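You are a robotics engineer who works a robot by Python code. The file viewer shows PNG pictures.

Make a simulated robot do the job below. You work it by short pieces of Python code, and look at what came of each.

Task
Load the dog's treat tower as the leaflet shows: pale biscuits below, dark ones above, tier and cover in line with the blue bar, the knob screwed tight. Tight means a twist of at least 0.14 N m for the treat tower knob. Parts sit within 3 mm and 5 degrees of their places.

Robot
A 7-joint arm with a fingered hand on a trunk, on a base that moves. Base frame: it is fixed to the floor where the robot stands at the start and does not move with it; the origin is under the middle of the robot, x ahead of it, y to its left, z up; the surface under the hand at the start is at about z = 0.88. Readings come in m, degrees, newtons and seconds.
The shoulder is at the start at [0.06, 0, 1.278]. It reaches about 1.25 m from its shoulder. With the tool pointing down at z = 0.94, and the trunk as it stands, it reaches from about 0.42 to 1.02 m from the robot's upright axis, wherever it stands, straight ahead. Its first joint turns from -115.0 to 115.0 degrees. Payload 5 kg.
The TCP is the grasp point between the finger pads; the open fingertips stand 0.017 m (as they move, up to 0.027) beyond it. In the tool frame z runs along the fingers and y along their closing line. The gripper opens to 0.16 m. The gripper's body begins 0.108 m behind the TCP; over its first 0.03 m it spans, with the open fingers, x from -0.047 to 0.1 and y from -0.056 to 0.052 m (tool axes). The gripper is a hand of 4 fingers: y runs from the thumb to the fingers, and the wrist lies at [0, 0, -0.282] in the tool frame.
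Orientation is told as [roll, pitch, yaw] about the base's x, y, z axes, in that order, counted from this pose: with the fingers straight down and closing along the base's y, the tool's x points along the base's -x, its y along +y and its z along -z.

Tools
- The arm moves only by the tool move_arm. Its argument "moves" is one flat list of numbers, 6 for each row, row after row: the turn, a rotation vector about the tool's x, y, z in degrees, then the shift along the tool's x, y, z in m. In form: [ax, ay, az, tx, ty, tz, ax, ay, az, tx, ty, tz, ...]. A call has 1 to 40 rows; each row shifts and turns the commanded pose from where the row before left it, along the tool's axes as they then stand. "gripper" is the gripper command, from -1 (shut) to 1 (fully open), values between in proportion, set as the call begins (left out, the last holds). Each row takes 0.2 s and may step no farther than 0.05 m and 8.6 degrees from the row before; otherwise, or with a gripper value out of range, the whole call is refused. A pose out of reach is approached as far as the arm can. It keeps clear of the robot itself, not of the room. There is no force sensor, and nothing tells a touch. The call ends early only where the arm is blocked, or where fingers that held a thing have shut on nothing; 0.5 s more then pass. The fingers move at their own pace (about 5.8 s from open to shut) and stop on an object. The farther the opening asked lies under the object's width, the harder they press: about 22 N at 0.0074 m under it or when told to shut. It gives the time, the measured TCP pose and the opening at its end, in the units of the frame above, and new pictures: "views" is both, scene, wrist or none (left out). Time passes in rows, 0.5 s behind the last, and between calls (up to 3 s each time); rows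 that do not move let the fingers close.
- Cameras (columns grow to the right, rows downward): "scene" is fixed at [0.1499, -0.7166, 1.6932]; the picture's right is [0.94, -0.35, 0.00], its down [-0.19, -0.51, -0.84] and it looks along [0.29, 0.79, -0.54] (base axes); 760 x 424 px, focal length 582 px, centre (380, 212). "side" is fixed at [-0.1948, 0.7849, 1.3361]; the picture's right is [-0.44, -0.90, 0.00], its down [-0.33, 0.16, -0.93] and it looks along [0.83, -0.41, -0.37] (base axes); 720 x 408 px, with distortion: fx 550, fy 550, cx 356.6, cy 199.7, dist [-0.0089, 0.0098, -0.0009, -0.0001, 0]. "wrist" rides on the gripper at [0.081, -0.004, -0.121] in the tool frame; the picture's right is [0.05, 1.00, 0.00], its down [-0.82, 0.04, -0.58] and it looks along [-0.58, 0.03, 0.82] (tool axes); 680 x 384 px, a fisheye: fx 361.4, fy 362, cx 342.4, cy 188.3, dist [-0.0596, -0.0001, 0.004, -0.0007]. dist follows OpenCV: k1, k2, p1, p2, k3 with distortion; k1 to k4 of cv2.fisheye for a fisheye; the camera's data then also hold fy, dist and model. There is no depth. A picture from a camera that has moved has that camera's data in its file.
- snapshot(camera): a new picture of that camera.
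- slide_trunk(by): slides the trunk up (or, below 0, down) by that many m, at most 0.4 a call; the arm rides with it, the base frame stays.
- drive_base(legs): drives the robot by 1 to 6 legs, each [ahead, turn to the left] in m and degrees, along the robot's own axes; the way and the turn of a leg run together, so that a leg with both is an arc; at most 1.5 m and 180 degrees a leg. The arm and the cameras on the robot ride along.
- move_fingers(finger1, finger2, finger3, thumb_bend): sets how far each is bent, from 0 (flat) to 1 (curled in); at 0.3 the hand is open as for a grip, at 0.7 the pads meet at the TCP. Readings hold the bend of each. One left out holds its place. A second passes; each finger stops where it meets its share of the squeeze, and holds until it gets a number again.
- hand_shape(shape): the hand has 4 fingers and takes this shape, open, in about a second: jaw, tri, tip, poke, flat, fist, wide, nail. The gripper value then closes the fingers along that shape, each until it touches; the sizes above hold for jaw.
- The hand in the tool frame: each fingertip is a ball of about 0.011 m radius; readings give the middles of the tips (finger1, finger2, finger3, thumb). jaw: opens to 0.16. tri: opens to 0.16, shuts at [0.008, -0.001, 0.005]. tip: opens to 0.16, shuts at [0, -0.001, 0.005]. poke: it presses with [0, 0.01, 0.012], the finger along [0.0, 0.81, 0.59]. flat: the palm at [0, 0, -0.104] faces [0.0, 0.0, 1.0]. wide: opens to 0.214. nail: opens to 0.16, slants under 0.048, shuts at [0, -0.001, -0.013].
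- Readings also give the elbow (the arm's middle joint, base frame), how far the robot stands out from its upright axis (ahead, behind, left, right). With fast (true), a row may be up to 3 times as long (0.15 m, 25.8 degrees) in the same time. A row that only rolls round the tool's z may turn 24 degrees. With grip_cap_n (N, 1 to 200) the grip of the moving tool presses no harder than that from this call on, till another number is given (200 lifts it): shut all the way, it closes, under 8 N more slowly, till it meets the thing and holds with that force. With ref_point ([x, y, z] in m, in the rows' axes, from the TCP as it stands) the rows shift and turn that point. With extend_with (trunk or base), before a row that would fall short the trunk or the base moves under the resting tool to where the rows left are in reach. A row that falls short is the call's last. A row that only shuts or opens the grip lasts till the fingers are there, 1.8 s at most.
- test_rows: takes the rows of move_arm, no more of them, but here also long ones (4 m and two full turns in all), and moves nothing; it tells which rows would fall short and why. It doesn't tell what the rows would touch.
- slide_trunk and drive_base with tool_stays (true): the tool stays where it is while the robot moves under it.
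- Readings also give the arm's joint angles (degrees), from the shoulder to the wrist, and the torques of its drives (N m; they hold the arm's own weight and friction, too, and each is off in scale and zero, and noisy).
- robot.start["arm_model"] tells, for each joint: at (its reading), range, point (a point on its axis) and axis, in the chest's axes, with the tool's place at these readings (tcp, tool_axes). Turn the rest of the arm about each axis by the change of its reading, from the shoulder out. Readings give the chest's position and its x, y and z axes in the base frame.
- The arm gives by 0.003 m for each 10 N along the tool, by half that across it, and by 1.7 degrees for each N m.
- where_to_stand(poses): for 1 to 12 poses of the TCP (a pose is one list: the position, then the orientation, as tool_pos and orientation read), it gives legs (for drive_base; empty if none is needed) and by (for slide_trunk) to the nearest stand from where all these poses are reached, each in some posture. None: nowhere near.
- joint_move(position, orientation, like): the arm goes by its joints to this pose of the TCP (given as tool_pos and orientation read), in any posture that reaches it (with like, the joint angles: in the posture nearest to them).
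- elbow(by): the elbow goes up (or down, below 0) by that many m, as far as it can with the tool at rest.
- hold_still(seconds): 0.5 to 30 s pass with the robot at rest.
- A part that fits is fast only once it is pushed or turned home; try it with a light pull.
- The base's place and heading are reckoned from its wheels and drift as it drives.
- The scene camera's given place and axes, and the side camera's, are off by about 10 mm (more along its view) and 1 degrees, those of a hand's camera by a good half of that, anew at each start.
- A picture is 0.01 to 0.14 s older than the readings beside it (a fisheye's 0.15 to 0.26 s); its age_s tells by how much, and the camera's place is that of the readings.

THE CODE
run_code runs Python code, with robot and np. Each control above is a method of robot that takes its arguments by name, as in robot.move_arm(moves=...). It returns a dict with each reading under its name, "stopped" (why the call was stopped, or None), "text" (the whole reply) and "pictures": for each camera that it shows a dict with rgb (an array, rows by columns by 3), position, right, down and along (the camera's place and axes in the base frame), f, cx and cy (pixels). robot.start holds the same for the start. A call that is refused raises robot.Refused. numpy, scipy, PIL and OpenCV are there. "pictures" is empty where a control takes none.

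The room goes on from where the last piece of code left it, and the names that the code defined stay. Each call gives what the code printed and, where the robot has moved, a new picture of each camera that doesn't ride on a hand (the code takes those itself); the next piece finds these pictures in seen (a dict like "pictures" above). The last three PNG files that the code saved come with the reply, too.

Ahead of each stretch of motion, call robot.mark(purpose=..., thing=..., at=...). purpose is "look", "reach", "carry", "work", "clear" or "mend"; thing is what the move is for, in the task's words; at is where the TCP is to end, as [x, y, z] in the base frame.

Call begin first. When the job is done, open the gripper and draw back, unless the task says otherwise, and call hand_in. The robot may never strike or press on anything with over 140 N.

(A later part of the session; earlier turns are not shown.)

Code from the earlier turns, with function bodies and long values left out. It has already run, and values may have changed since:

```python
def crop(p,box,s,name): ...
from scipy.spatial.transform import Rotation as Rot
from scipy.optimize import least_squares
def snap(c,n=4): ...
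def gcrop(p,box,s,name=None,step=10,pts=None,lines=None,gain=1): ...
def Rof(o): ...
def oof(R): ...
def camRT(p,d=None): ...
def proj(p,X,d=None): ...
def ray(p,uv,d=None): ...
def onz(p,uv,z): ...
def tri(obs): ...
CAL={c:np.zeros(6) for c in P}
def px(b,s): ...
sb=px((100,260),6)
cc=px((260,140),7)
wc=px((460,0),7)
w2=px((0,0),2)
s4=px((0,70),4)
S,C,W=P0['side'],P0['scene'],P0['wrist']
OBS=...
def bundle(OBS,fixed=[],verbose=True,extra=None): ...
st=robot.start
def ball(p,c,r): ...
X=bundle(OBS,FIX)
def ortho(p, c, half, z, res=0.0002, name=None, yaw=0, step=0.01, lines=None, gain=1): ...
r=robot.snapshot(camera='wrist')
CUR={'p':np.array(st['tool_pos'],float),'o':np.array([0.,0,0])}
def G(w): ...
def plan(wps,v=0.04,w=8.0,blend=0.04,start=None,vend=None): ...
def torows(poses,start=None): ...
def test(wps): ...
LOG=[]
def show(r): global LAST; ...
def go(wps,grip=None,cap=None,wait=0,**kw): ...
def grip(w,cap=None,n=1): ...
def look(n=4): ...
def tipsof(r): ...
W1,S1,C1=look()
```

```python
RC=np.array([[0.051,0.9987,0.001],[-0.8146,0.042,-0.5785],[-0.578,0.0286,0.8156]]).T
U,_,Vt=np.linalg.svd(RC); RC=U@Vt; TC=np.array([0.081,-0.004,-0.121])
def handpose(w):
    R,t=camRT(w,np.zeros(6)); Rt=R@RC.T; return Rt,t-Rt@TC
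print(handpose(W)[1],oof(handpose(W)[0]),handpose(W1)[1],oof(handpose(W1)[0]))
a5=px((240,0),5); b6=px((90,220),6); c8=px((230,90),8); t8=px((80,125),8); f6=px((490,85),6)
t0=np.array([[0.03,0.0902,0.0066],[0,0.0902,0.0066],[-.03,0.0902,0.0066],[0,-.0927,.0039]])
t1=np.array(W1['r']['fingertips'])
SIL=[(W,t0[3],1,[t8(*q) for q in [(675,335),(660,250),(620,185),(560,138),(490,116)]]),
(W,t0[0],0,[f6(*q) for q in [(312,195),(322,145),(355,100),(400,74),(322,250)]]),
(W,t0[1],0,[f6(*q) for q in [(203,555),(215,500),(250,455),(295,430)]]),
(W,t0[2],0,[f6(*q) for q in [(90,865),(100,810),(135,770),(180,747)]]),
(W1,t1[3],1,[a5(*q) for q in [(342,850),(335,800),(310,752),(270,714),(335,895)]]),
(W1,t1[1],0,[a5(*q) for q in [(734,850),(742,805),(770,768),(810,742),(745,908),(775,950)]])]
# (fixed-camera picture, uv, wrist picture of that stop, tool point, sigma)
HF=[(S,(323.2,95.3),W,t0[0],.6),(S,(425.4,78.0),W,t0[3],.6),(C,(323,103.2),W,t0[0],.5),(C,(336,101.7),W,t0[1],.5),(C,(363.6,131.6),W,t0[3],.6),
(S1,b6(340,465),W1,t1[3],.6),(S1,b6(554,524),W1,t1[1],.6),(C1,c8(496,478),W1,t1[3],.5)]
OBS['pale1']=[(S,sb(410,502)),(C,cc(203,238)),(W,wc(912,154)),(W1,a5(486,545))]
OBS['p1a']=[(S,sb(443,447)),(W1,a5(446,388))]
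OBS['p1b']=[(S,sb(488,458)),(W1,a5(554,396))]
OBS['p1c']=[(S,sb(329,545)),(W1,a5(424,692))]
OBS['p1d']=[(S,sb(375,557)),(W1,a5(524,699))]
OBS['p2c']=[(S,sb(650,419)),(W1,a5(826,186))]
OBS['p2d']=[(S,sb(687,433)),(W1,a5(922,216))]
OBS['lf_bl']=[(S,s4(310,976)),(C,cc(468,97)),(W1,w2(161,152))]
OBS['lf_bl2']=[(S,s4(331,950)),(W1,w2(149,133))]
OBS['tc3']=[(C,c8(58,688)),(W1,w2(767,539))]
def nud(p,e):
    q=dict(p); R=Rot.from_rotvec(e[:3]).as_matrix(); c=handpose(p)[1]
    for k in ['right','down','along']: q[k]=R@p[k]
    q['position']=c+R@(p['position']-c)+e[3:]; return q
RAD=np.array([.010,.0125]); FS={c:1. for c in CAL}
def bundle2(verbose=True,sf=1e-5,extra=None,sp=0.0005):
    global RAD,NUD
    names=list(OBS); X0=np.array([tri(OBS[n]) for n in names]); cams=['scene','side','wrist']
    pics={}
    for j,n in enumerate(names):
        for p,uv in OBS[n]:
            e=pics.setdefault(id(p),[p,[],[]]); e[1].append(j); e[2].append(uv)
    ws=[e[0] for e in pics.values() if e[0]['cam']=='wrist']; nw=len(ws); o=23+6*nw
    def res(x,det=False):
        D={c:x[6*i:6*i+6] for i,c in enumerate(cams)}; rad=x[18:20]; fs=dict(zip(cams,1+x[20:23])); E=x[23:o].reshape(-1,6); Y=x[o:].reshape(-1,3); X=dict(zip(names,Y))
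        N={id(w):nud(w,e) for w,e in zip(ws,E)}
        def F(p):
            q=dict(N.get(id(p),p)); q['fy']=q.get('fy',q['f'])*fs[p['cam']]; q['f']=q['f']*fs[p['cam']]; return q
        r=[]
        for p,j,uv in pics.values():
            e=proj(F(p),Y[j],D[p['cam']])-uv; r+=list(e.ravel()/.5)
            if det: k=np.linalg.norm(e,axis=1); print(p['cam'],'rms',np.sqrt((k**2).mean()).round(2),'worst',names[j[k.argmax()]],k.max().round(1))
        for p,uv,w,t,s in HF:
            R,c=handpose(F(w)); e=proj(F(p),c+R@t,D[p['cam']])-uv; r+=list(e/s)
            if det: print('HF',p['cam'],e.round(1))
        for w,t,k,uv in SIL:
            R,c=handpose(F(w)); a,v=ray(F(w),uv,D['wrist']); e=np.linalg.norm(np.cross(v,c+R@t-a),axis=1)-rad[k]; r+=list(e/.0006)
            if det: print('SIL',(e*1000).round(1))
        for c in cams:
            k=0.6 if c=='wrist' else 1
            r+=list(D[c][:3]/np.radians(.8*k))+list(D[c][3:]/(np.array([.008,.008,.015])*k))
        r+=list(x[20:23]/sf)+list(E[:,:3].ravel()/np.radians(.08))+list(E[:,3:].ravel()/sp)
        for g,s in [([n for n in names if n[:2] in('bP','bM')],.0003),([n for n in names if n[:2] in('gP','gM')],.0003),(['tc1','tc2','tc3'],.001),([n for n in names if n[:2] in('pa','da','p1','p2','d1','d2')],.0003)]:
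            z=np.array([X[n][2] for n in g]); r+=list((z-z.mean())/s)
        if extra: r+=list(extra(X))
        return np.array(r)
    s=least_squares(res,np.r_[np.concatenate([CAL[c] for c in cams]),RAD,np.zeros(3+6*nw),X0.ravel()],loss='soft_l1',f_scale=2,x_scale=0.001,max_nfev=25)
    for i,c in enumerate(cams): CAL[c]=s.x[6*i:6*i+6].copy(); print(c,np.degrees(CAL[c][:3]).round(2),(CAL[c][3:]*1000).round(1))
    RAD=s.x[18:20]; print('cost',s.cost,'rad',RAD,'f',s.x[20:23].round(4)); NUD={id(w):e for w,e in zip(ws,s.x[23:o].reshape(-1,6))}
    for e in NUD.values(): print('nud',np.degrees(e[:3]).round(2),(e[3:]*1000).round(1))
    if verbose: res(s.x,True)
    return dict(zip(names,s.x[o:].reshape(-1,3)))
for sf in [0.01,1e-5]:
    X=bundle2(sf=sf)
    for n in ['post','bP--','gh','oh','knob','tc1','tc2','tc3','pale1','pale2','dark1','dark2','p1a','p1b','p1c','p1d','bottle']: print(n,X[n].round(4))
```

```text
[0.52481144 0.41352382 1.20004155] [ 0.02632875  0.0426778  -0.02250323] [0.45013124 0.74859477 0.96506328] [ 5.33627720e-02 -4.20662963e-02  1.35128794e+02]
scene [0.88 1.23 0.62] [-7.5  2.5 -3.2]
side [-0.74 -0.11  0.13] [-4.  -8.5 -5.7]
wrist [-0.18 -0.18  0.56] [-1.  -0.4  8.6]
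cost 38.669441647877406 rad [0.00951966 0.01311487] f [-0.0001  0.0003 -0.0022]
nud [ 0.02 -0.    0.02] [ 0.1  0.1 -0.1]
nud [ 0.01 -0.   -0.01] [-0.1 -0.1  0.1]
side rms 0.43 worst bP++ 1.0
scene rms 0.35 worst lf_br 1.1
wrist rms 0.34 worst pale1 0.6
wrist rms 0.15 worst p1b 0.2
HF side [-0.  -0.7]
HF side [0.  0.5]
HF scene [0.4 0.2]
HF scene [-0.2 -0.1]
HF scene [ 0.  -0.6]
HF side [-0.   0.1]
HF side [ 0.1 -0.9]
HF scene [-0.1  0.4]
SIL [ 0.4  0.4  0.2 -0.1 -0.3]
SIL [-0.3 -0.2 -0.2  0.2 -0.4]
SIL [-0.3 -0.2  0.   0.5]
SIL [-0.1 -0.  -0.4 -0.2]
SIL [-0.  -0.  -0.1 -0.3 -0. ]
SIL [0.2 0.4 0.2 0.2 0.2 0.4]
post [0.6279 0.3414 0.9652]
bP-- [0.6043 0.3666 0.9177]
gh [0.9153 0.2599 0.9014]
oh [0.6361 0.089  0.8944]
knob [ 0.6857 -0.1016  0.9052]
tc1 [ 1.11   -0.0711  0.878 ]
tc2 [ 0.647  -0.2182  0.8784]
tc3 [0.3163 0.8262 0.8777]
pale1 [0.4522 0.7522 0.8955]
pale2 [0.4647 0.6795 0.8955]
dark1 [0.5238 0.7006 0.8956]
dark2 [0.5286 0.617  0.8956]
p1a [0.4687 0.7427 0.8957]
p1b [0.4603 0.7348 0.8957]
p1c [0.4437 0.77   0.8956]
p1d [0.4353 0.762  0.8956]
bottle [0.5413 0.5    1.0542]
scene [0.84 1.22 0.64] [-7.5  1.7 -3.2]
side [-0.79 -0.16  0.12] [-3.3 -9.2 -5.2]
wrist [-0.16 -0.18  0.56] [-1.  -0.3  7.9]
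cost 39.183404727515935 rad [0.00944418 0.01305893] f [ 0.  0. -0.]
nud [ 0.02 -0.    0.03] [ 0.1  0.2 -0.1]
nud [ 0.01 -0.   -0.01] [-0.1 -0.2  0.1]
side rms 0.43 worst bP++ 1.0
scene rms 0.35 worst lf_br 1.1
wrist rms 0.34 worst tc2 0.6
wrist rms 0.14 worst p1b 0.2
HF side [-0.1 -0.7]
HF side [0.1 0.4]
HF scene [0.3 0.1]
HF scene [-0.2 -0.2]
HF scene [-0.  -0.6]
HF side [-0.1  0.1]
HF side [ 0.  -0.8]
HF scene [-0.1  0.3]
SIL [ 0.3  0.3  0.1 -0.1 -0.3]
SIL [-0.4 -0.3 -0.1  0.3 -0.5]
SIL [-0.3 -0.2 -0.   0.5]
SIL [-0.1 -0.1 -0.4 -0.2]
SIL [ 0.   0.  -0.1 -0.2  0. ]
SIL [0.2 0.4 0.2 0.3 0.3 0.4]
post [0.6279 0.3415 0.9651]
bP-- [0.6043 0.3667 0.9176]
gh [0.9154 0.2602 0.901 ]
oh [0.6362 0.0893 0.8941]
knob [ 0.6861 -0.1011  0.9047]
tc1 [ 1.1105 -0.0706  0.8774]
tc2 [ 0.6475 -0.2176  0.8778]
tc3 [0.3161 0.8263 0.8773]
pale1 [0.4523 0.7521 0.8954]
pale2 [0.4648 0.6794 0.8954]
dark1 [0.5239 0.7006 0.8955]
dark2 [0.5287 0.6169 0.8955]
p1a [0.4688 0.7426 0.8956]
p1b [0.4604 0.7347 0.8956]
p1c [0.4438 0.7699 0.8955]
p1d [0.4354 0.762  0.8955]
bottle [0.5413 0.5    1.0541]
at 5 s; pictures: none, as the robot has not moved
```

```python
def rz(y): return Rot.from_euler('z',y,degrees=True).as_matrix()
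def bone(c,yaw,z=None,a=.0186,b=.0056,r=.0059,w=.0068):
    pts=[]
    t0=np.pi-np.arcsin((w-b)/r); t1=-np.arcsin(min(1,b/r))
    q=np.array([[a+r*np.cos(t),b+r*np.sin(t)] for t in np.linspace(t0,t1,14)])
    h=np.r_[q,q[::-1]*[1,-1]]; h=np.r_[h,-h,h[:1]]
    return np.c_[h,np.zeros(len(h))]@rz(yaw).T+[c[0],c[1],c[2] if z is None else z]
def rrect(c,yaw,L,Wd,r,z):
    h=[]
    for k,(sx,sy) in enumerate([(1,1),(-1,1),(-1,-1),(1,-1)]):
        h+=[[sx*(L/2-r)+r*np.cos(t),sy*(Wd/2-r)+r*np.sin(t),0] for t in np.linspace(k*np.pi/2,(k+1)*np.pi/2,8)]
    h=np.array(h+h[:1]); hh=[]
    for a,b in zip(h[:-1],h[1:]):
        n=max(1,int(np.linalg.norm(b-a)/.003)); hh+=[a+(b-a)*i/n for i in range(n)]
    return np.array(hh+[h[-1]])@rz(yaw).T+[c[0],c[1],z]
def circ(c,r,z): return np.array([[c[0]+r*np.cos(t),c[1]+r*np.sin(t),z] for t in np.linspace(0,2*np.pi,49)])
d=X['p1c']+X['p1d']-X['p1a']-X['p1b']; y1=np.degrees(np.arctan2(d[1],d[0])); c1=np.mean([X['p1'+k] for k in 'abcd'],0); print(c1,y1,np.linalg.norm(d)/4)
gcrop(S,(140,305,245,372),12,'a.png',lines=[proj(S,bone(c1,y1,z)) for z in [c1[2],c1[2]-.013]]+[proj(S,bone(X['pale2'],124,z)) for z in [c1[2],c1[2]-.013]])
gcrop(W1,(290,0,450,160),6,'b.png',lines=[proj(W1,bone(c1,y1,z)) for z in [c1[2],c1[2]-.013]]+[proj(W1,bone(X['pale2'],124))])
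for z in [.886,.888,.89,.892,.894]:
    print(z,'far rim side',onz(S,[sb(300,265),sb(800,108)],z)[:,:2].round(4).tolist(),'wrist',onz(W,[wc(900,692),wc(250,666)],z)[:,:2].round(4).tolist())
    print('   right rim side',onz(S,[sb(1000,148),sb(1150,305)],z)[:,:2].round(4).tolist(),'wrist',onz(W,[wc(128,520),wc(140,50)],z)[:,:2].round(4).tolist())
```

```text
[0.45209954 0.75229211 0.89555699] 132.5491880354535 0.018500174561995136
0.886 far rim side [[0.5773, 0.7617], [0.5983, 0.6293]] wrist [[0.5706, 0.7899], [0.5911, 0.6212]]
   right rim side [[0.554, 0.5865], [0.4664, 0.5756]] wrist [[0.5652, 0.5897], [0.4751, 0.5784]]
0.888 far rim side [[0.574, 0.7618], [0.5948, 0.6299]] wrist [[0.57, 0.7881], [0.5904, 0.6202]]
   right rim side [[0.5508, 0.5874], [0.4635, 0.5765]] wrist [[0.5647, 0.5888], [0.475, 0.5776]]
0.89 far rim side [[0.5706, 0.7619], [0.5914, 0.6306]] wrist [[0.5695, 0.7863], [0.5898, 0.6192]]
   right rim side [[0.5475, 0.5883], [0.4607, 0.5775]] wrist [[0.5641, 0.588], [0.4749, 0.5769]]
0.892 far rim side [[0.5673, 0.762], [0.5879, 0.6313]] wrist [[0.5689, 0.7845], [0.5891, 0.6182]]
   right rim side [[0.5443, 0.5891], [0.4578, 0.5784]] wrist [[0.5636, 0.5872], [0.4748, 0.5761]]
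0.894 far rim side [[0.5639, 0.7622], [0.5845, 0.632]] wrist [[0.5683, 0.7828], [0.5884, 0.6172]]
   right rim side [[0.541, 0.59], [0.4549, 0.5793]] wrist [[0.563, 0.5863], [0.4746, 0.5753]]
at 5 s; pictures: a.png, b.png
```

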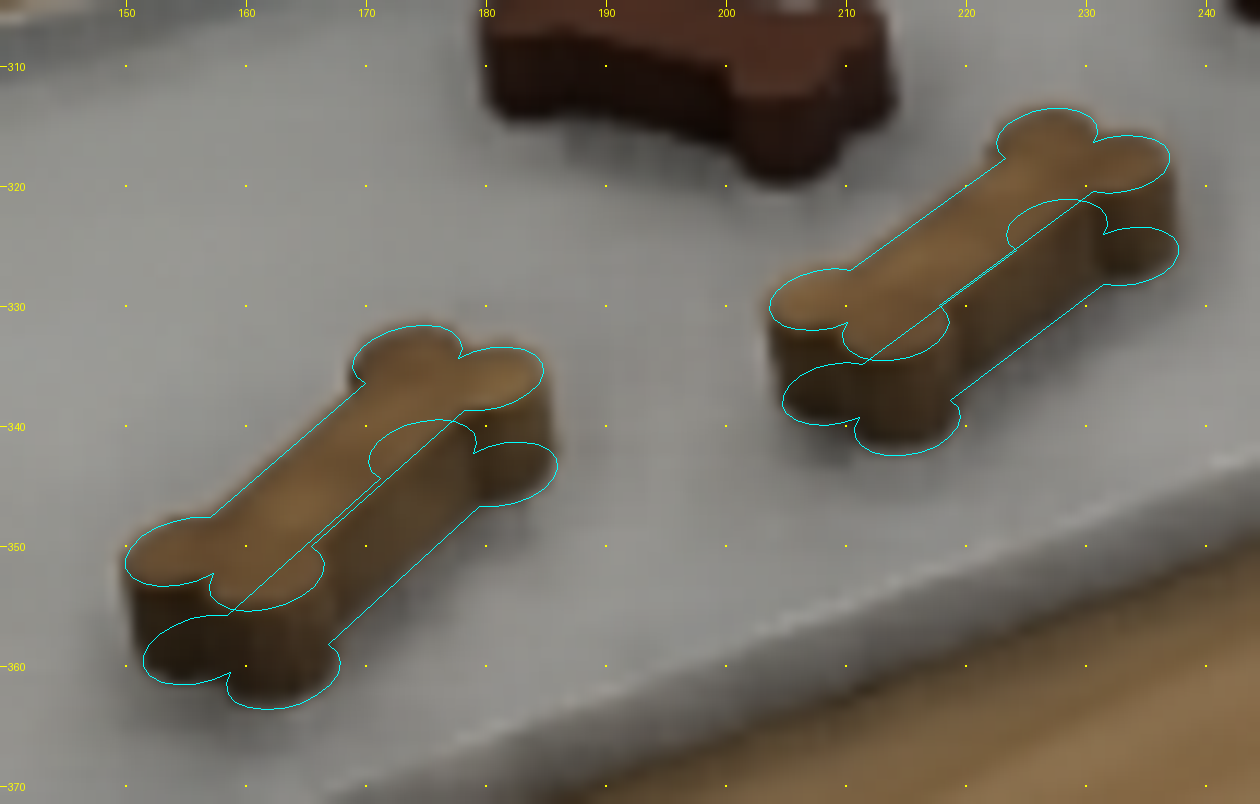

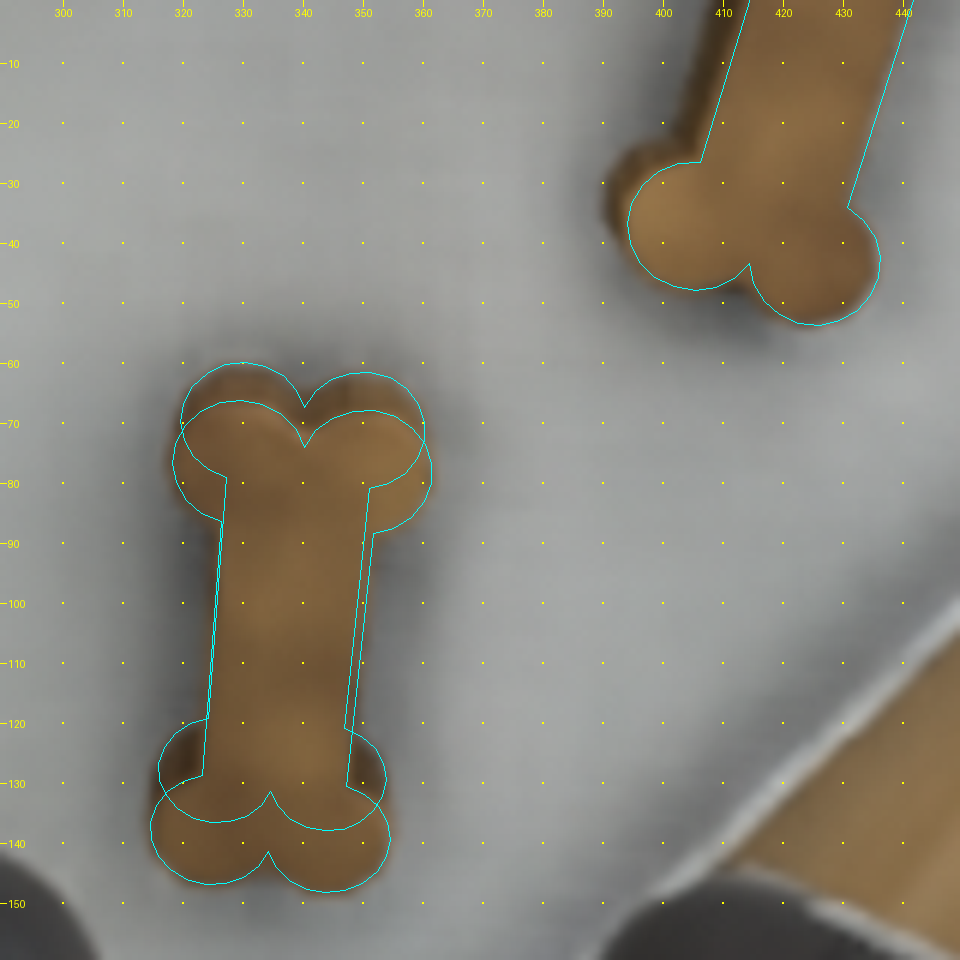

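```python
def sync(w=None):
    R,t=handpose(w or snap('wrist',1)); print('sync d',((t-CUR['p'])*1000).round(1),(oof(R)-CUR['o']).round(2)); CUR['p']=t.copy()
sync(W1)
go([((c1[0],c1[1],.93),y1),((c1[0],c1[1],.901),y1)],grip=0.024,v=.025)
grip(0,cap=5)
W2,S2,C2=look()
print(handpose(W2)[1])
gcrop(W2,(220,80,480,260),5,'a.png',lines=[proj(W2,bone(c1,y1))],gain=1.3)
gcrop(S2,(110,280,260,390),9,'b.png',lines=[proj(S2,bone(c1,y1))],gain=1.4)
```

```text
sync d [1.1 2.1 0.1] [ 0.05 -0.04  0.13]
stopped None | time 6.8 | tool_pos [0.4517, 0.7532, 0.904] | orientation [0.2, -0.1, 132.8] | width 0.0247 | bend [0.02, 0.64, 0.02, 0.64] | fingertips [[0.0304, 0.1238, -0.0148], [0.0001, 0.0219, 0.0065], [-0.0299, 0.1239, -0.0144], [0.0001, -0.0251, 0.0036]] | joint angles [-43.5, 71.0, 38.3, 65.7, -43.9, 57.3, -137.2] | joint torques [-0.17, -50.55, 11.38, -9.94, 0.29, -0.22, 0.13] | cmd [0.4521 0.7523 0.901 ] [  0.    0.  132.5]
stopped None | time 8.3 | tool_pos [0.4518, 0.7531, 0.9041] | orientation [0.2, -0.1, 132.8] | width 0.0103 | bend [0.11, 0.68, 0.11, 0.67] | fingertips [[0.0302, 0.1138, -0.0061], [0.001, 0.0148, 0.0062], [-0.0302, 0.1142, -0.0062], [-0.0004, -0.0186, 0.0032]] | joint angles [-43.5, 70.9, 38.3, 65.7, -44.0, 57.2, -137.2] | joint torques [-0.93, -50.5, 12.38, -10.55, 0.42, -0.11, 0.07] | cmd [0.4521 0.7523 0.901 ] [  0.    0.  132.5]
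[0.45186747 0.75275527 0.90306009]
at 8 s; pictures: scene, side, a.png, b.png
```

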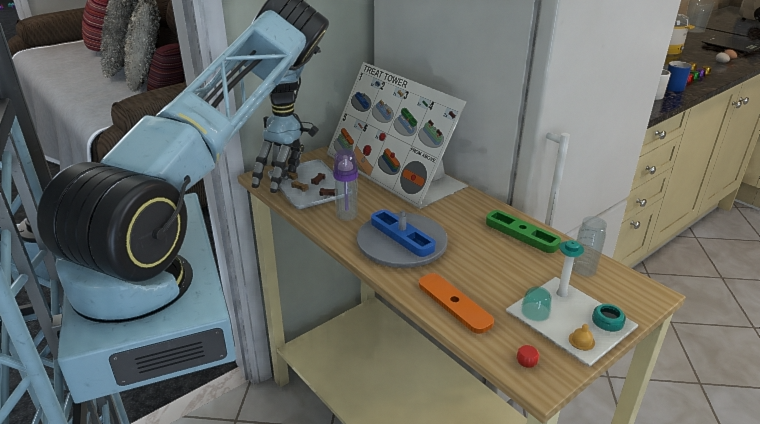

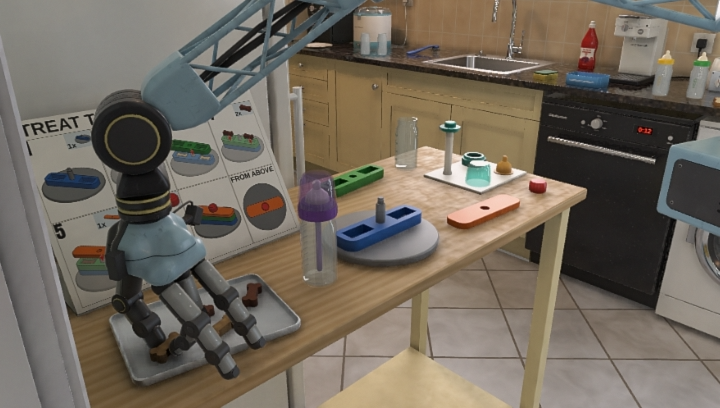

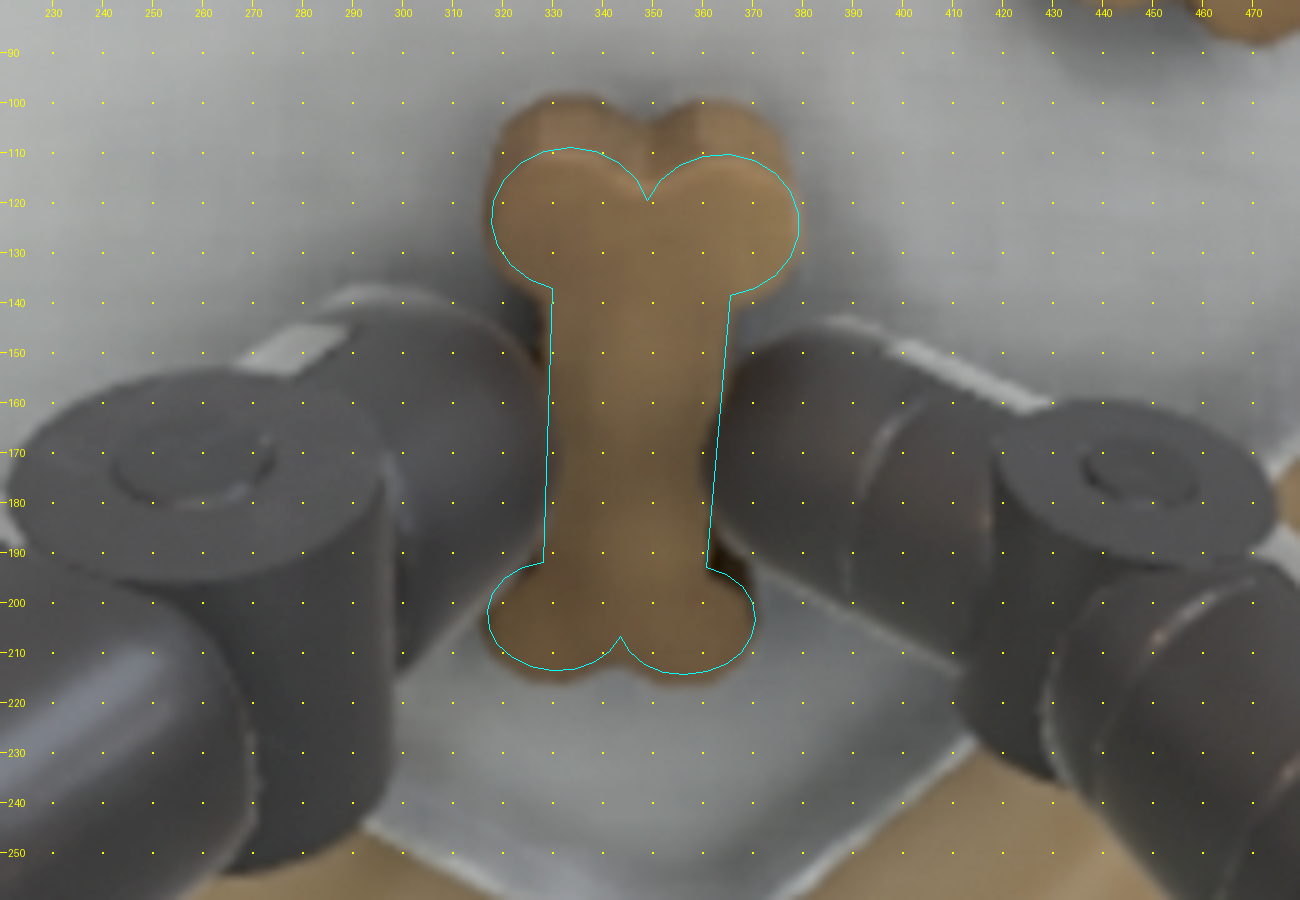

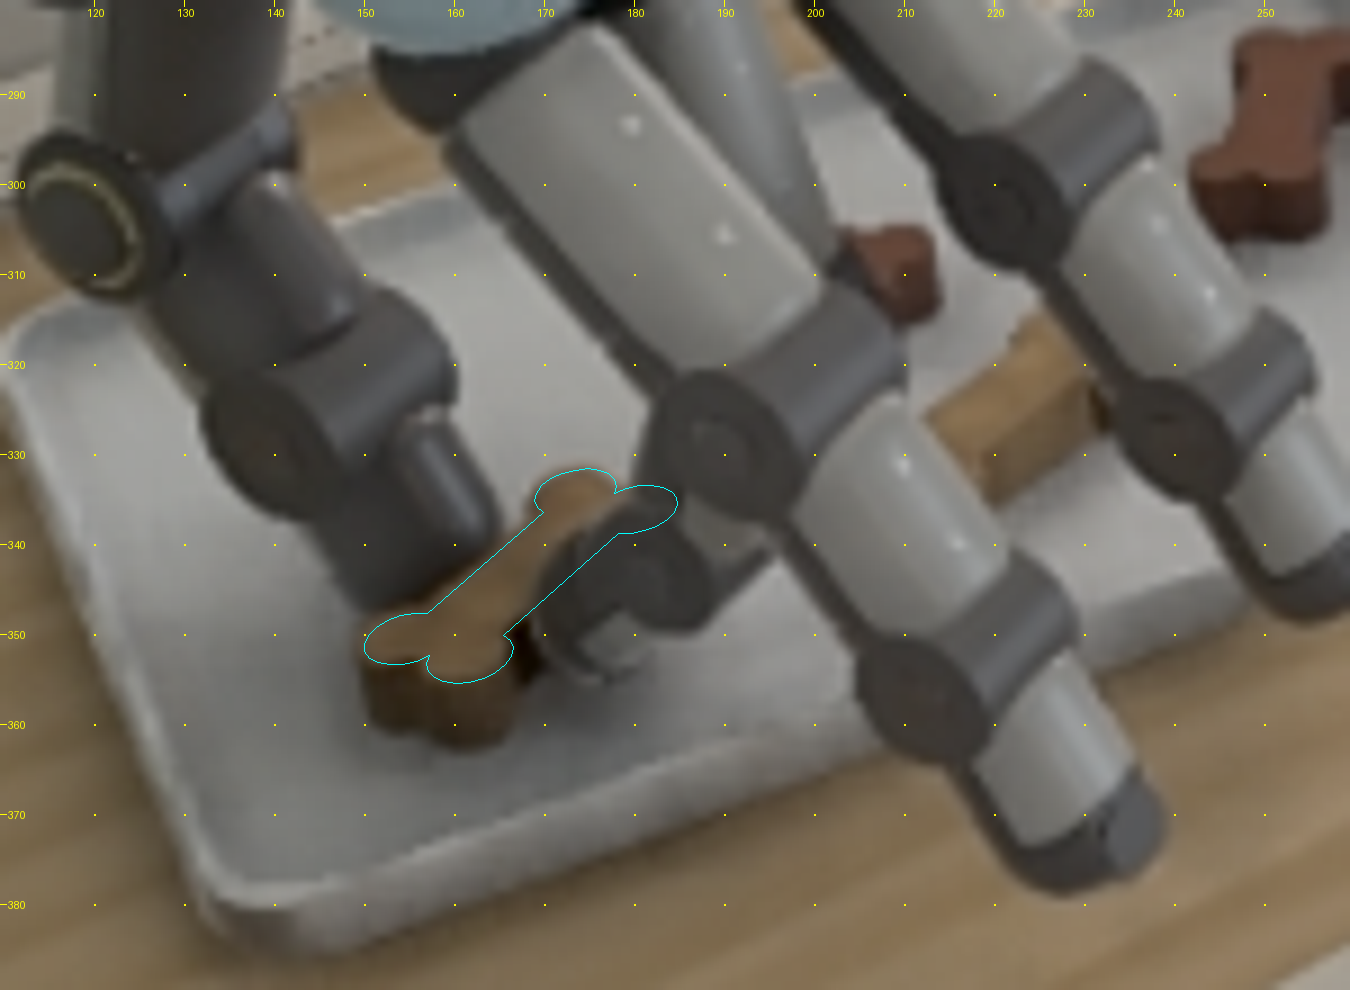

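```python
robot.mark(purpose='carry',thing='pale biscuit',at=[.609,.397,.938])
go([((c1[0],c1[1],.96),y1)],v=.018)
W3,S3,C3=look()
def inhand(w,t,dy=0):
    R,c=handpose(w); return c+R@np.array(t), oof(R)[2]+dy
R,t=handpose(W2); tb=R.T@(c1-t); print(tb, handpose(W3)[1])
cb,yb=inhand(W3,tb)
gcrop(W3,(220,80,480,260),5,'a.png',lines=[proj(W3,bone(cb,yb))],gain=1.3)
gcrop(S3,(110,260,260,370),9,'b.png',lines=[proj(S3,bone(cb,yb))],gain=1.4)
```

```text
stopped None | time 9.8 | tool_pos [0.4517, 0.7514, 0.9617] | orientation [0.2, -0.1, 132.8] | width 0.0102 | bend [0.22, 0.68, 0.22, 0.67] | fingertips [[0.0302, 0.101, 0.0022], [0.001, 0.0148, 0.0062], [-0.0298, 0.1013, 0.0024], [-0.0004, -0.0186, 0.0032]] | joint angles [-42.6, 66.7, 39.6, 67.2, -42.3, 60.2, -137.6] | joint torques [-0.94, -49.43, 12.4, -11.28, 0.4, 0.01, 0.13] | cmd [0.4521 0.7523 0.96  ] [  0.    0.  132.5]
[0.00049196 0.00011014 0.00750405] [0.45121481 0.75262988 0.96107045]
at 10 s; pictures: scene, side, a.png, b.png
```

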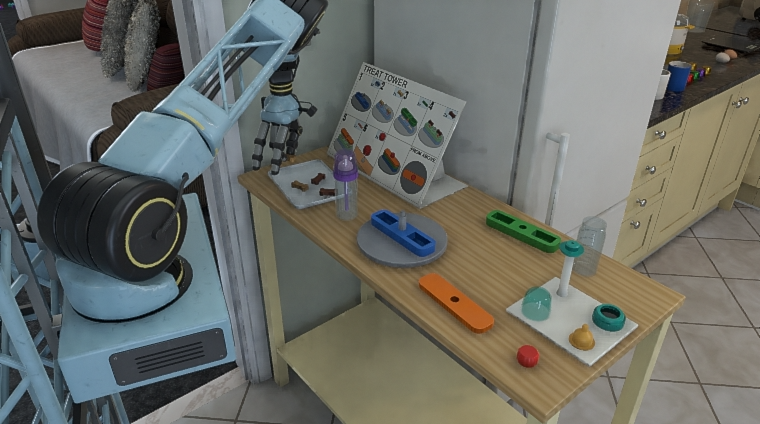

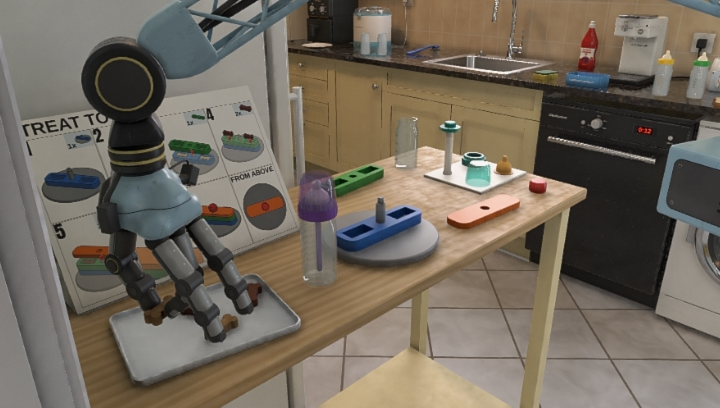

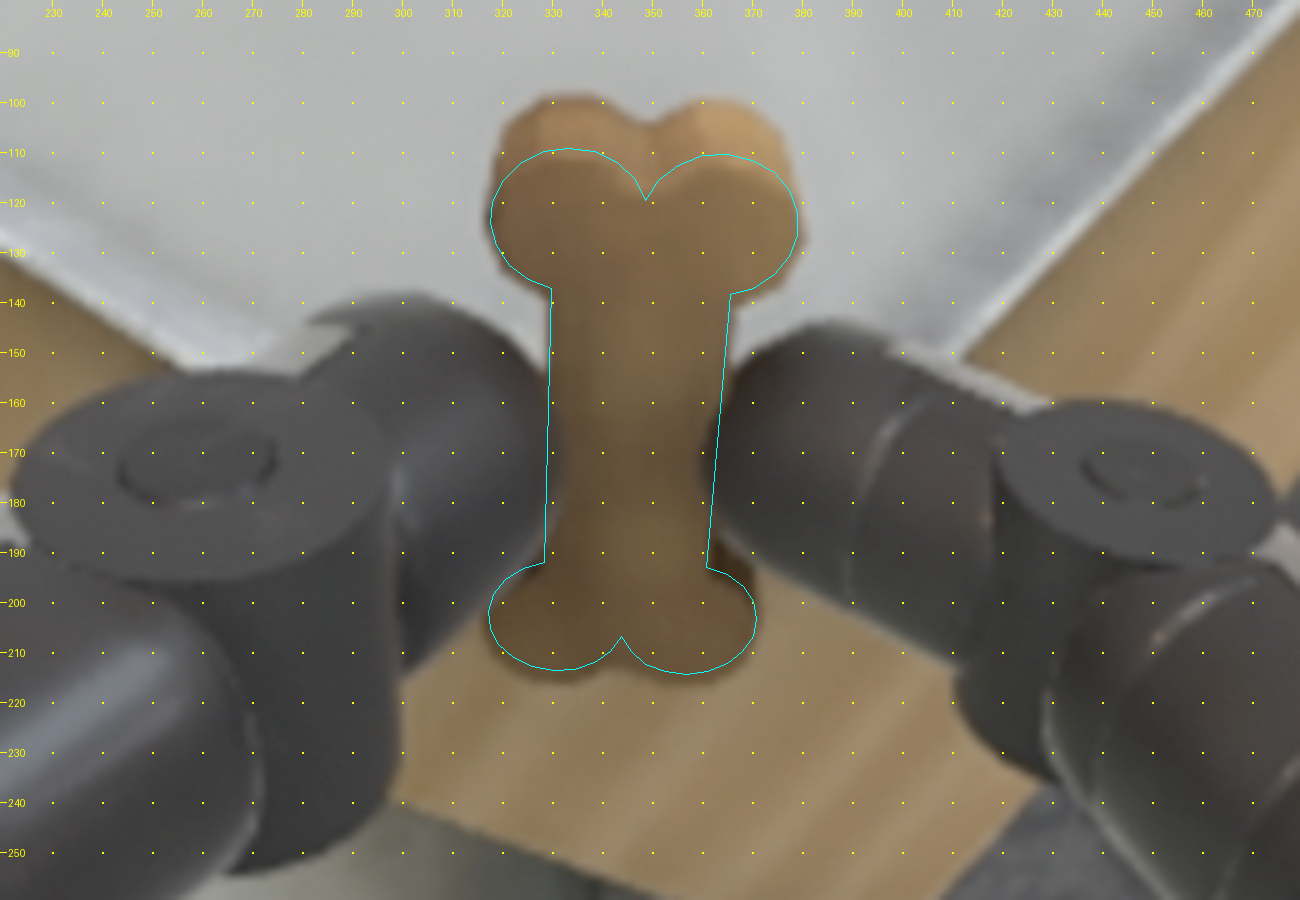

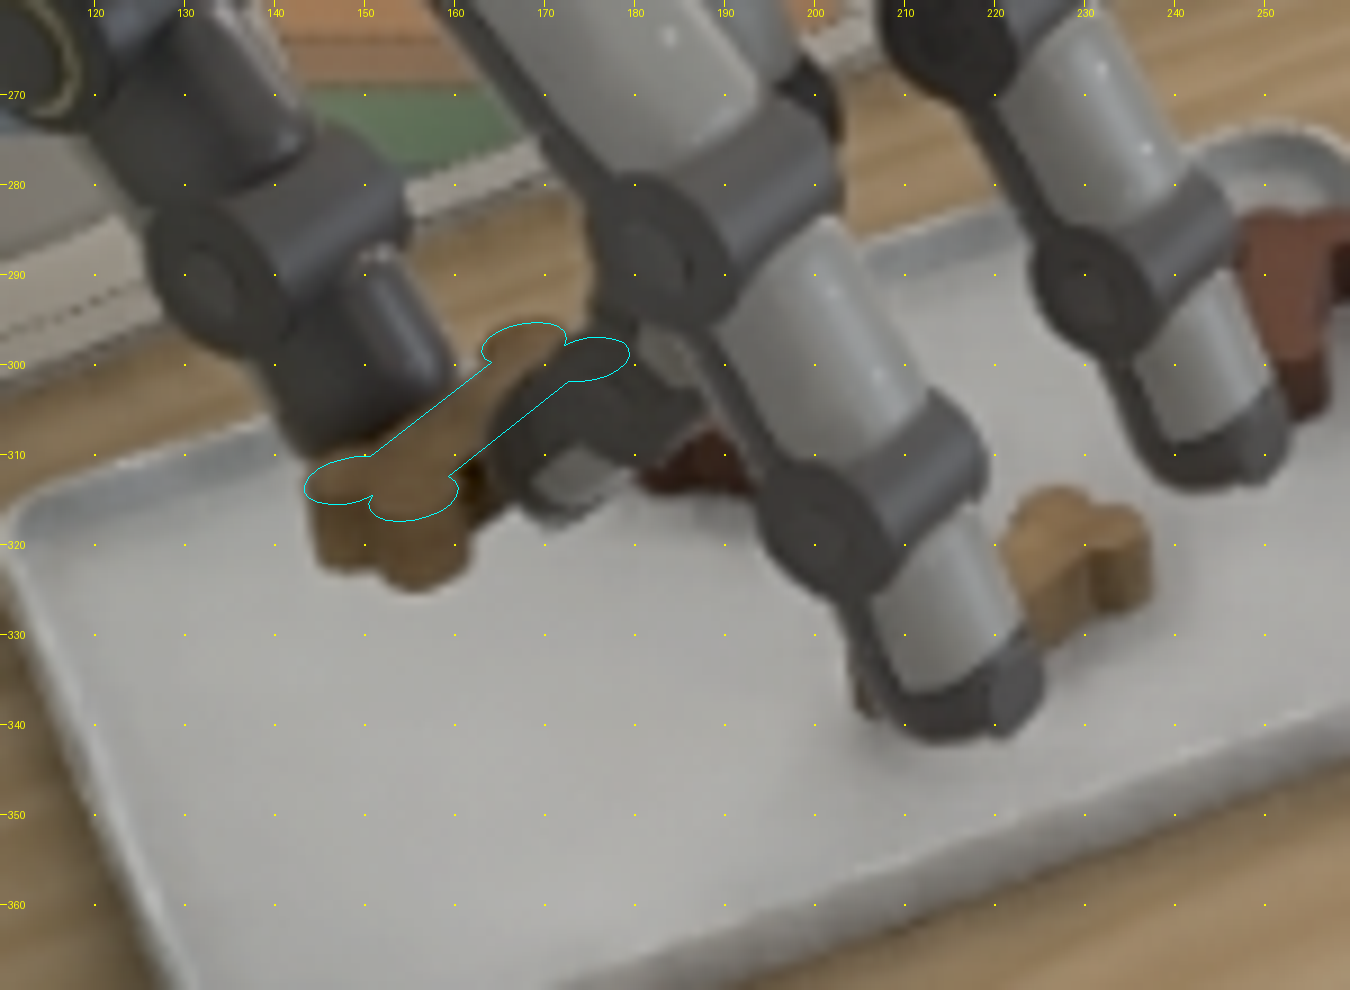

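```python
show(robot.hold_still(seconds=1.0))
```

```text
stopped None | time 10.8 | tool_pos [0.4518, 0.7515, 0.9616] | orientation [0.2, -0.1, 132.8] | width 0.0102 | bend [0.22, 0.68, 0.22, 0.67] | fingertips [[0.0302, 0.101, 0.0022], [0.001, 0.0148, 0.0062], [-0.0298, 0.1013, 0.0024], [-0.0004, -0.0186, 0.0032]] | joint angles [-42.6, 66.7, 39.6, 67.1, -42.3, 60.2, -137.6] | joint torques [-0.41, -50.58, 12.28, -10.92, 0.35, -0.14, 0.09] | cmd [0.4521 0.7523 0.96  ] [  0.    0.  132.5]
at 11 s; pictures: scene, side
```

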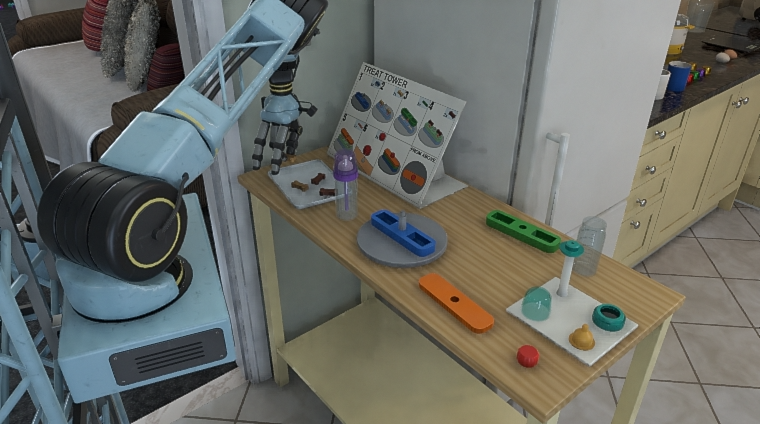

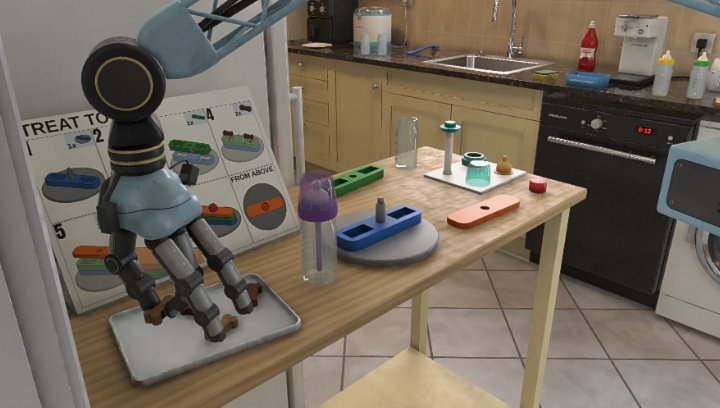

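```python
def handpts(w=0.024,jaw=False):
    H=[]
    def cap(pts,r):
        for a,b in zip(pts[:-1],pts[1:]):
            for t in np.linspace(0,1,6): H.append(np.r_[np.array(a)*(1-t)+np.array(b)*t,r])
    for x in np.linspace(-.035,.035,4):
        for y in np.linspace(-.042,.042,4):
            for z in (-.12,-.15): H.append([x,y,z,.016])
    cap([(.05,0,-.135),(.085,-.008,-.133),(.085,.004,-.133)],.02)
    for x in(-.03,0,.03):
        if x==0 or jaw: cap([(x,.04,-.105),(x,.05+w/4,-.045),(x,w/2+.01,.006)],.014)
        else: cap([(x,.04,-.105),(x,.124,-.014),(x,.1,.003),(x,.04,-.105)],.014)
    cap([(0,-.035,-.105),(0,-.048-w/4,-.047)],.02); cap([(0,-.048-w/4,-.047),(0,-w/2-.013,.004)],.015)
    return np.array(H)
def clear(wps,w=.024,jaw=False,more=None,**kw):
    ps=np.r_[[np.r_[CUR['p'],CUR['o']]],plan(wps,**kw)]; H=handpts(w,jaw)
    if more is not None: H=np.r_[H,more]
    out={}
    n=np.cross(X['lf_br']-X['lf_bl'],X['lf_tr']-X['lf_br']); n/=np.linalg.norm(n); n*=np.sign(n[2]); e1=X['lf_bl']-X['lf_br']; e2=X['lf_tr']-X['lf_br']
    for a,b in zip(ps[:-1],ps[1:]):
        for t in (.33,.66,1):
            q=a+(b-a)*t; Y=q[:3]+H[:,:3]@Rof(q[3:]).T; D={}
            for nm,c,r,top in [('bottle',X['bottle'],.031,1.068),('teal',X['teal'],.03,1.025),('glass',(.985,.115),.032,1.03),('cup',(.765,.012),.032,.945)]:
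                D[nm]=(np.hypot(np.maximum(0,np.linalg.norm(Y[:,:2]-c[:2],axis=1)-r),np.maximum(0,Y[:,2]-top))-H[:,3]).min()
            d=Y-X['lf_br']; u=np.clip(d@e1/(e1@e1),0,1); v=np.clip(d@e2/(e2@e2),0,1)
            D['leaflet']=(np.linalg.norm(d-u[:,None]*e1-v[:,None]*e2,axis=1)-H[:,3]).min()
            for k in D:
                if k not in out or D[k]<out[k][0]: out[k]=(round(float(D[k]),3),q[[0,1,2,5]].round(3).tolist())
    print(len(ps)-1,'rows',{k:v for k,v in out.items() if v[0]<.08}); return min(v[0] for v in out.values())
def barof(pre):
    A=np.mean([X[pre+'P'+k] for k in ['--','-+','++','+-']],0); B=np.mean([X[pre+'M'+k] for k in ['--','-+','++','+-']],0)
    return A,B,np.degrees(np.arctan2(*(A-B)[[1,0]]))
pP,pM,yB=barof('b'); print(pP,pM,yB,np.linalg.norm(pP-pM))
wp=[((.47,.68,1.135),126),((pP[0],pP[1]-.005,1.135),yB),((pP[0],pP[1],.965),yB)]
if clear(wp,blend=.08)>.025:
    go(wp,blend=.08,v=.035)
    W4,S4,C4=look()
    def barlines(p,A,B,y,z): return [proj(p,L) for L in [rrect(A,y,.055,.0286,.0001,z),rrect(B,y,.055,.0286,.0001,z),rrect((A+B)/2,y,.19,.048,.016,z)]]
    gcrop(W4,(140,0,560,300),3.3,'a.png',step=20,lines=barlines(W4,pP,pM,yB,pP[2])+[proj(W4,bone(*inhand(W4,tb)))],gain=1.3)
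```

```text
[0.60957816 0.39688479 0.91757197] [0.64482721 0.28633842 0.91759895] 107.68551470533005 0.1160301458856219
18 rows {'bottle': (0.04, [0.61, 0.397, 0.965, 107.686])}
stopped None | time 15.3 | tool_pos [0.6067, 0.3945, 0.9649] | orientation [0.0, -0.1, 107.6] | width 0.0102 | bend [0.22, 0.68, 0.22, 0.67] | fingertips [[0.0302, 0.101, 0.0022], [0.001, 0.0148, 0.0062], [-0.0298, 0.1013, 0.0024], [-0.0004, -0.0186, 0.0032]] | joint angles [-10.9, 50.3, 34.4, 101.3, -40.8, 41.6, -130.3] | joint torques [-0.72, -40.83, 10.09, -9.86, 0.26, -0.24, 0.13] | cmd [0.6096 0.3969 0.965 ] [  0.    0.  107.7]
at 15 s; pictures: scene, side, a.png
```

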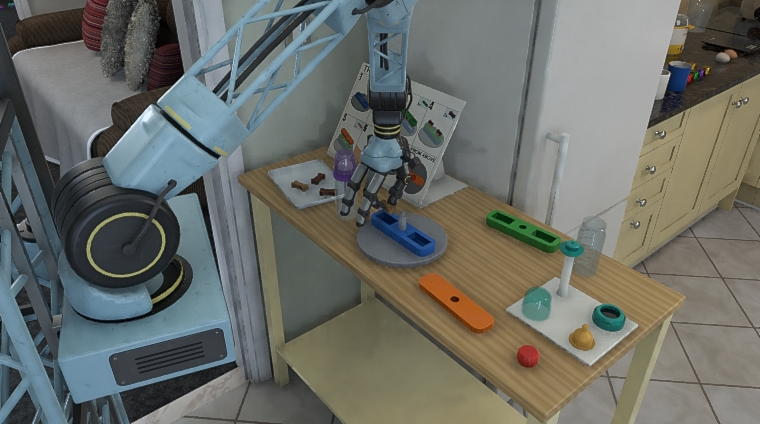

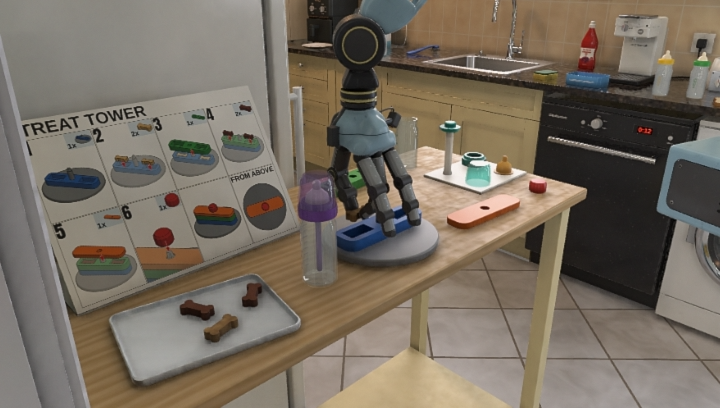

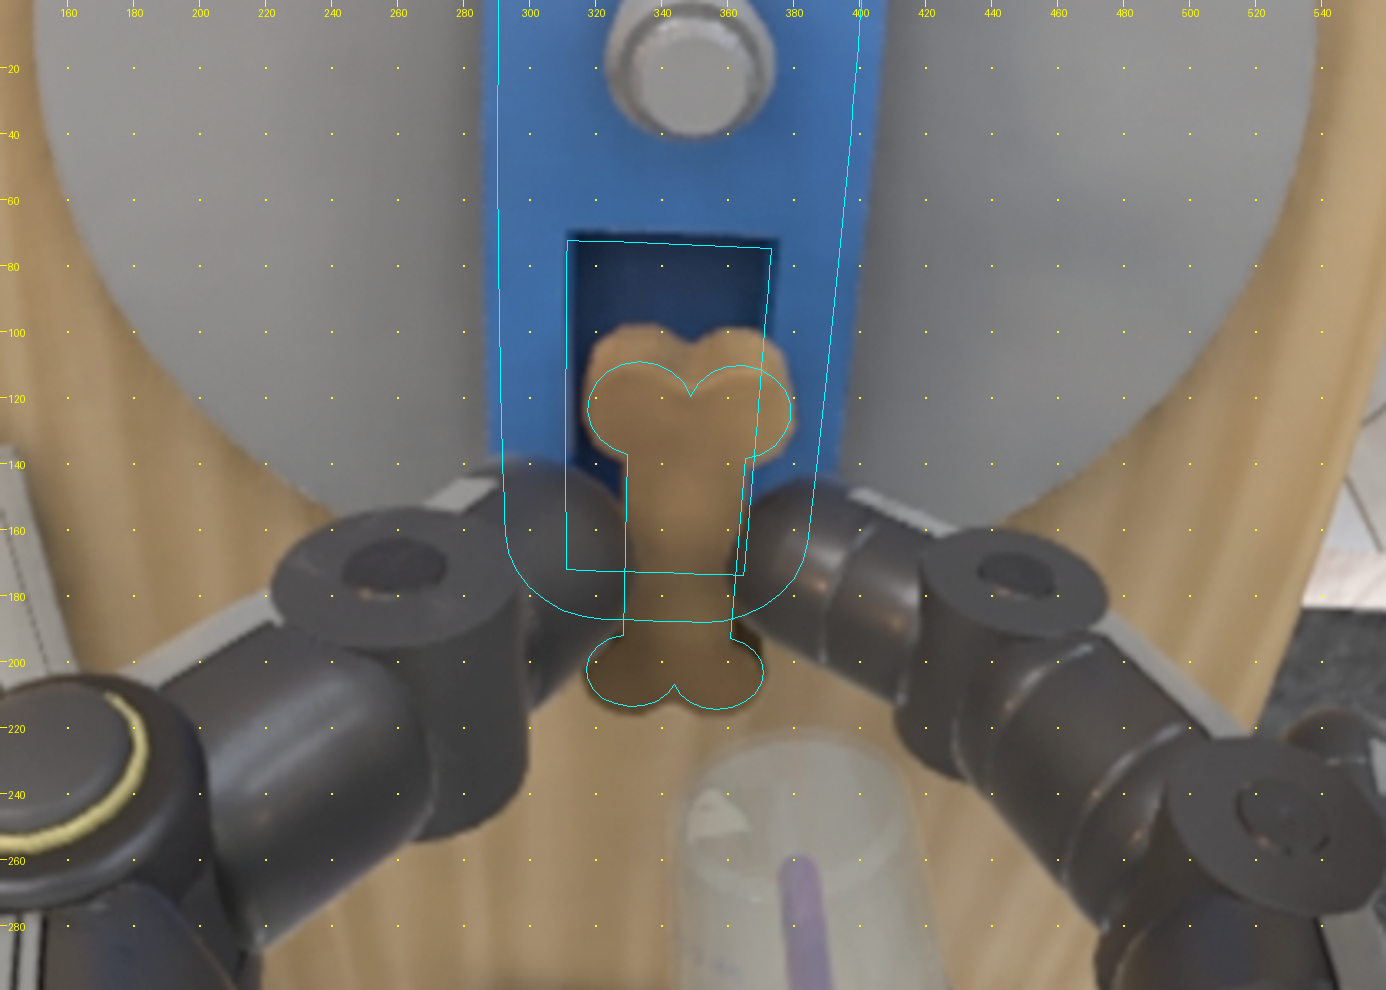

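```python
q=px((140,0),3.3)
OBS['post'].append((W4,q(692,80))); OBS['bP+-'].append((W4,q(567,230))); OBS['bP--'].append((W4,q(779,238)))
def extra(X):
    A=np.mean([X['b'+a+k] for a in 'PM' for k in ['--','-+','++','+-']],0)
    return (A-X['post'])[:2]/.0002
X=bundle2(verbose=False,extra=extra,sp=.0007)
pP,pM,yB=barof('b'); print(pP,pM,yB,X['post'],X['tc2'],X['pale2'])
for n in ['post','bP+-','bP--']: print(n,X[n],proj(nud(W4,NUD[id(W4)]),X[n])-OBS[n][-1][1])
print(handpose(W4)[1],oof(handpose(W4)[0]))
AM=st['arm_model']
def fk(r):
    R=np.eye(3); t=np.zeros(3)
    for a,p,ax,q in zip(AM['at'],AM['point'],AM['axis'],r['joint angles']):
        Ri=Rot.from_rotvec(np.array(ax)/np.linalg.norm(ax)*np.radians(q-a)).as_matrix(); ti=np.array(p)-Ri@p; t=R@ti+t; R=R@Ri
    return np.array(r['chest position'])+np.array(r['chest axes']).T@(R@AM['tcp']+t)
for w in [W1,W2,W3,W4]: print(w['cmd']['p'].round(4),'cam',handpose(w)[1].round(4),'read',w['r']['tool_pos'],'fk',fk(w['r']).round(4),w['r']['chest position'])
gcrop(S4,(320,180,440,270),11,'a.png',lines=barlines(S4,pP,pM,yB,pP[2])[:2]+[proj(S4,bone(*inhand(W4,tb)))],gain=1.5)
```

```text
scene [0.83 1.25 0.65] [-8.1  2.  -5.2]
side [-0.79 -0.13  0.12] [-3.3 -9.1 -5.8]
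wrist [-0.18 -0.2   0.56] [-1.1 -0.4  7.9]
cost 41.96403776867781 rad [0.00954267 0.01293593] f [-0.  0. -0.]
nud [0.02 0.   0.01] [-0.  -0.1 -0.1]
nud [0.01 0.   0.  ] [0.2 0.7 0.1]
nud [ 0.   -0.   -0.01] [-0.1 -0.5 -0.1]
[0.6097257  0.39615515 0.91717643] [0.64488434 0.28565575 0.91722854] 107.65000038266693 [0.62730095 0.34096312 0.96547577] [ 0.64728256 -0.21896031  0.87748409] [0.46484617 0.67913616 0.89512924]
post [0.62730095 0.34096312 0.96547577] [-0.04604779 -0.1274133 ]
bP+- [0.63230649 0.37435093 0.91712244] [0.16249082 0.06427416]
bP-- [0.60413858 0.36543964 0.91716965] [-0.18263483  0.24765409]
[0.60752314 0.39564274 0.9638896 ] [1.13190734e-01 1.31135183e-02 1.07715288e+02]
[0.449  0.7465 0.965 ] cam [0.4501 0.7486 0.9651] read [0.4502, 0.7472, 0.9658] fk [0.4485 0.7484 0.9652] [-0.0, 0.0012, 1.2779]
[0.4521 0.7523 0.901 ] cam [0.4519 0.7528 0.9031] read [0.4518, 0.7531, 0.9041] fk [0.4513 0.7538 0.9041] [-0.0001, 0.0013, 1.2779]
[0.4521 0.7523 0.96  ] cam [0.4512 0.7526 0.9611] read [0.4517, 0.7514, 0.9617] fk [0.4506 0.7513 0.9606] [-0.0001, 0.0013, 1.2778]
[0.6096 0.3969 0.965 ] cam [0.6075 0.3956 0.9639] read [0.6067, 0.3945, 0.9649] fk [0.6072 0.3961 0.9647] [-0.0002, 0.001, 1.2776]
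at 15 s; pictures: a.png
```

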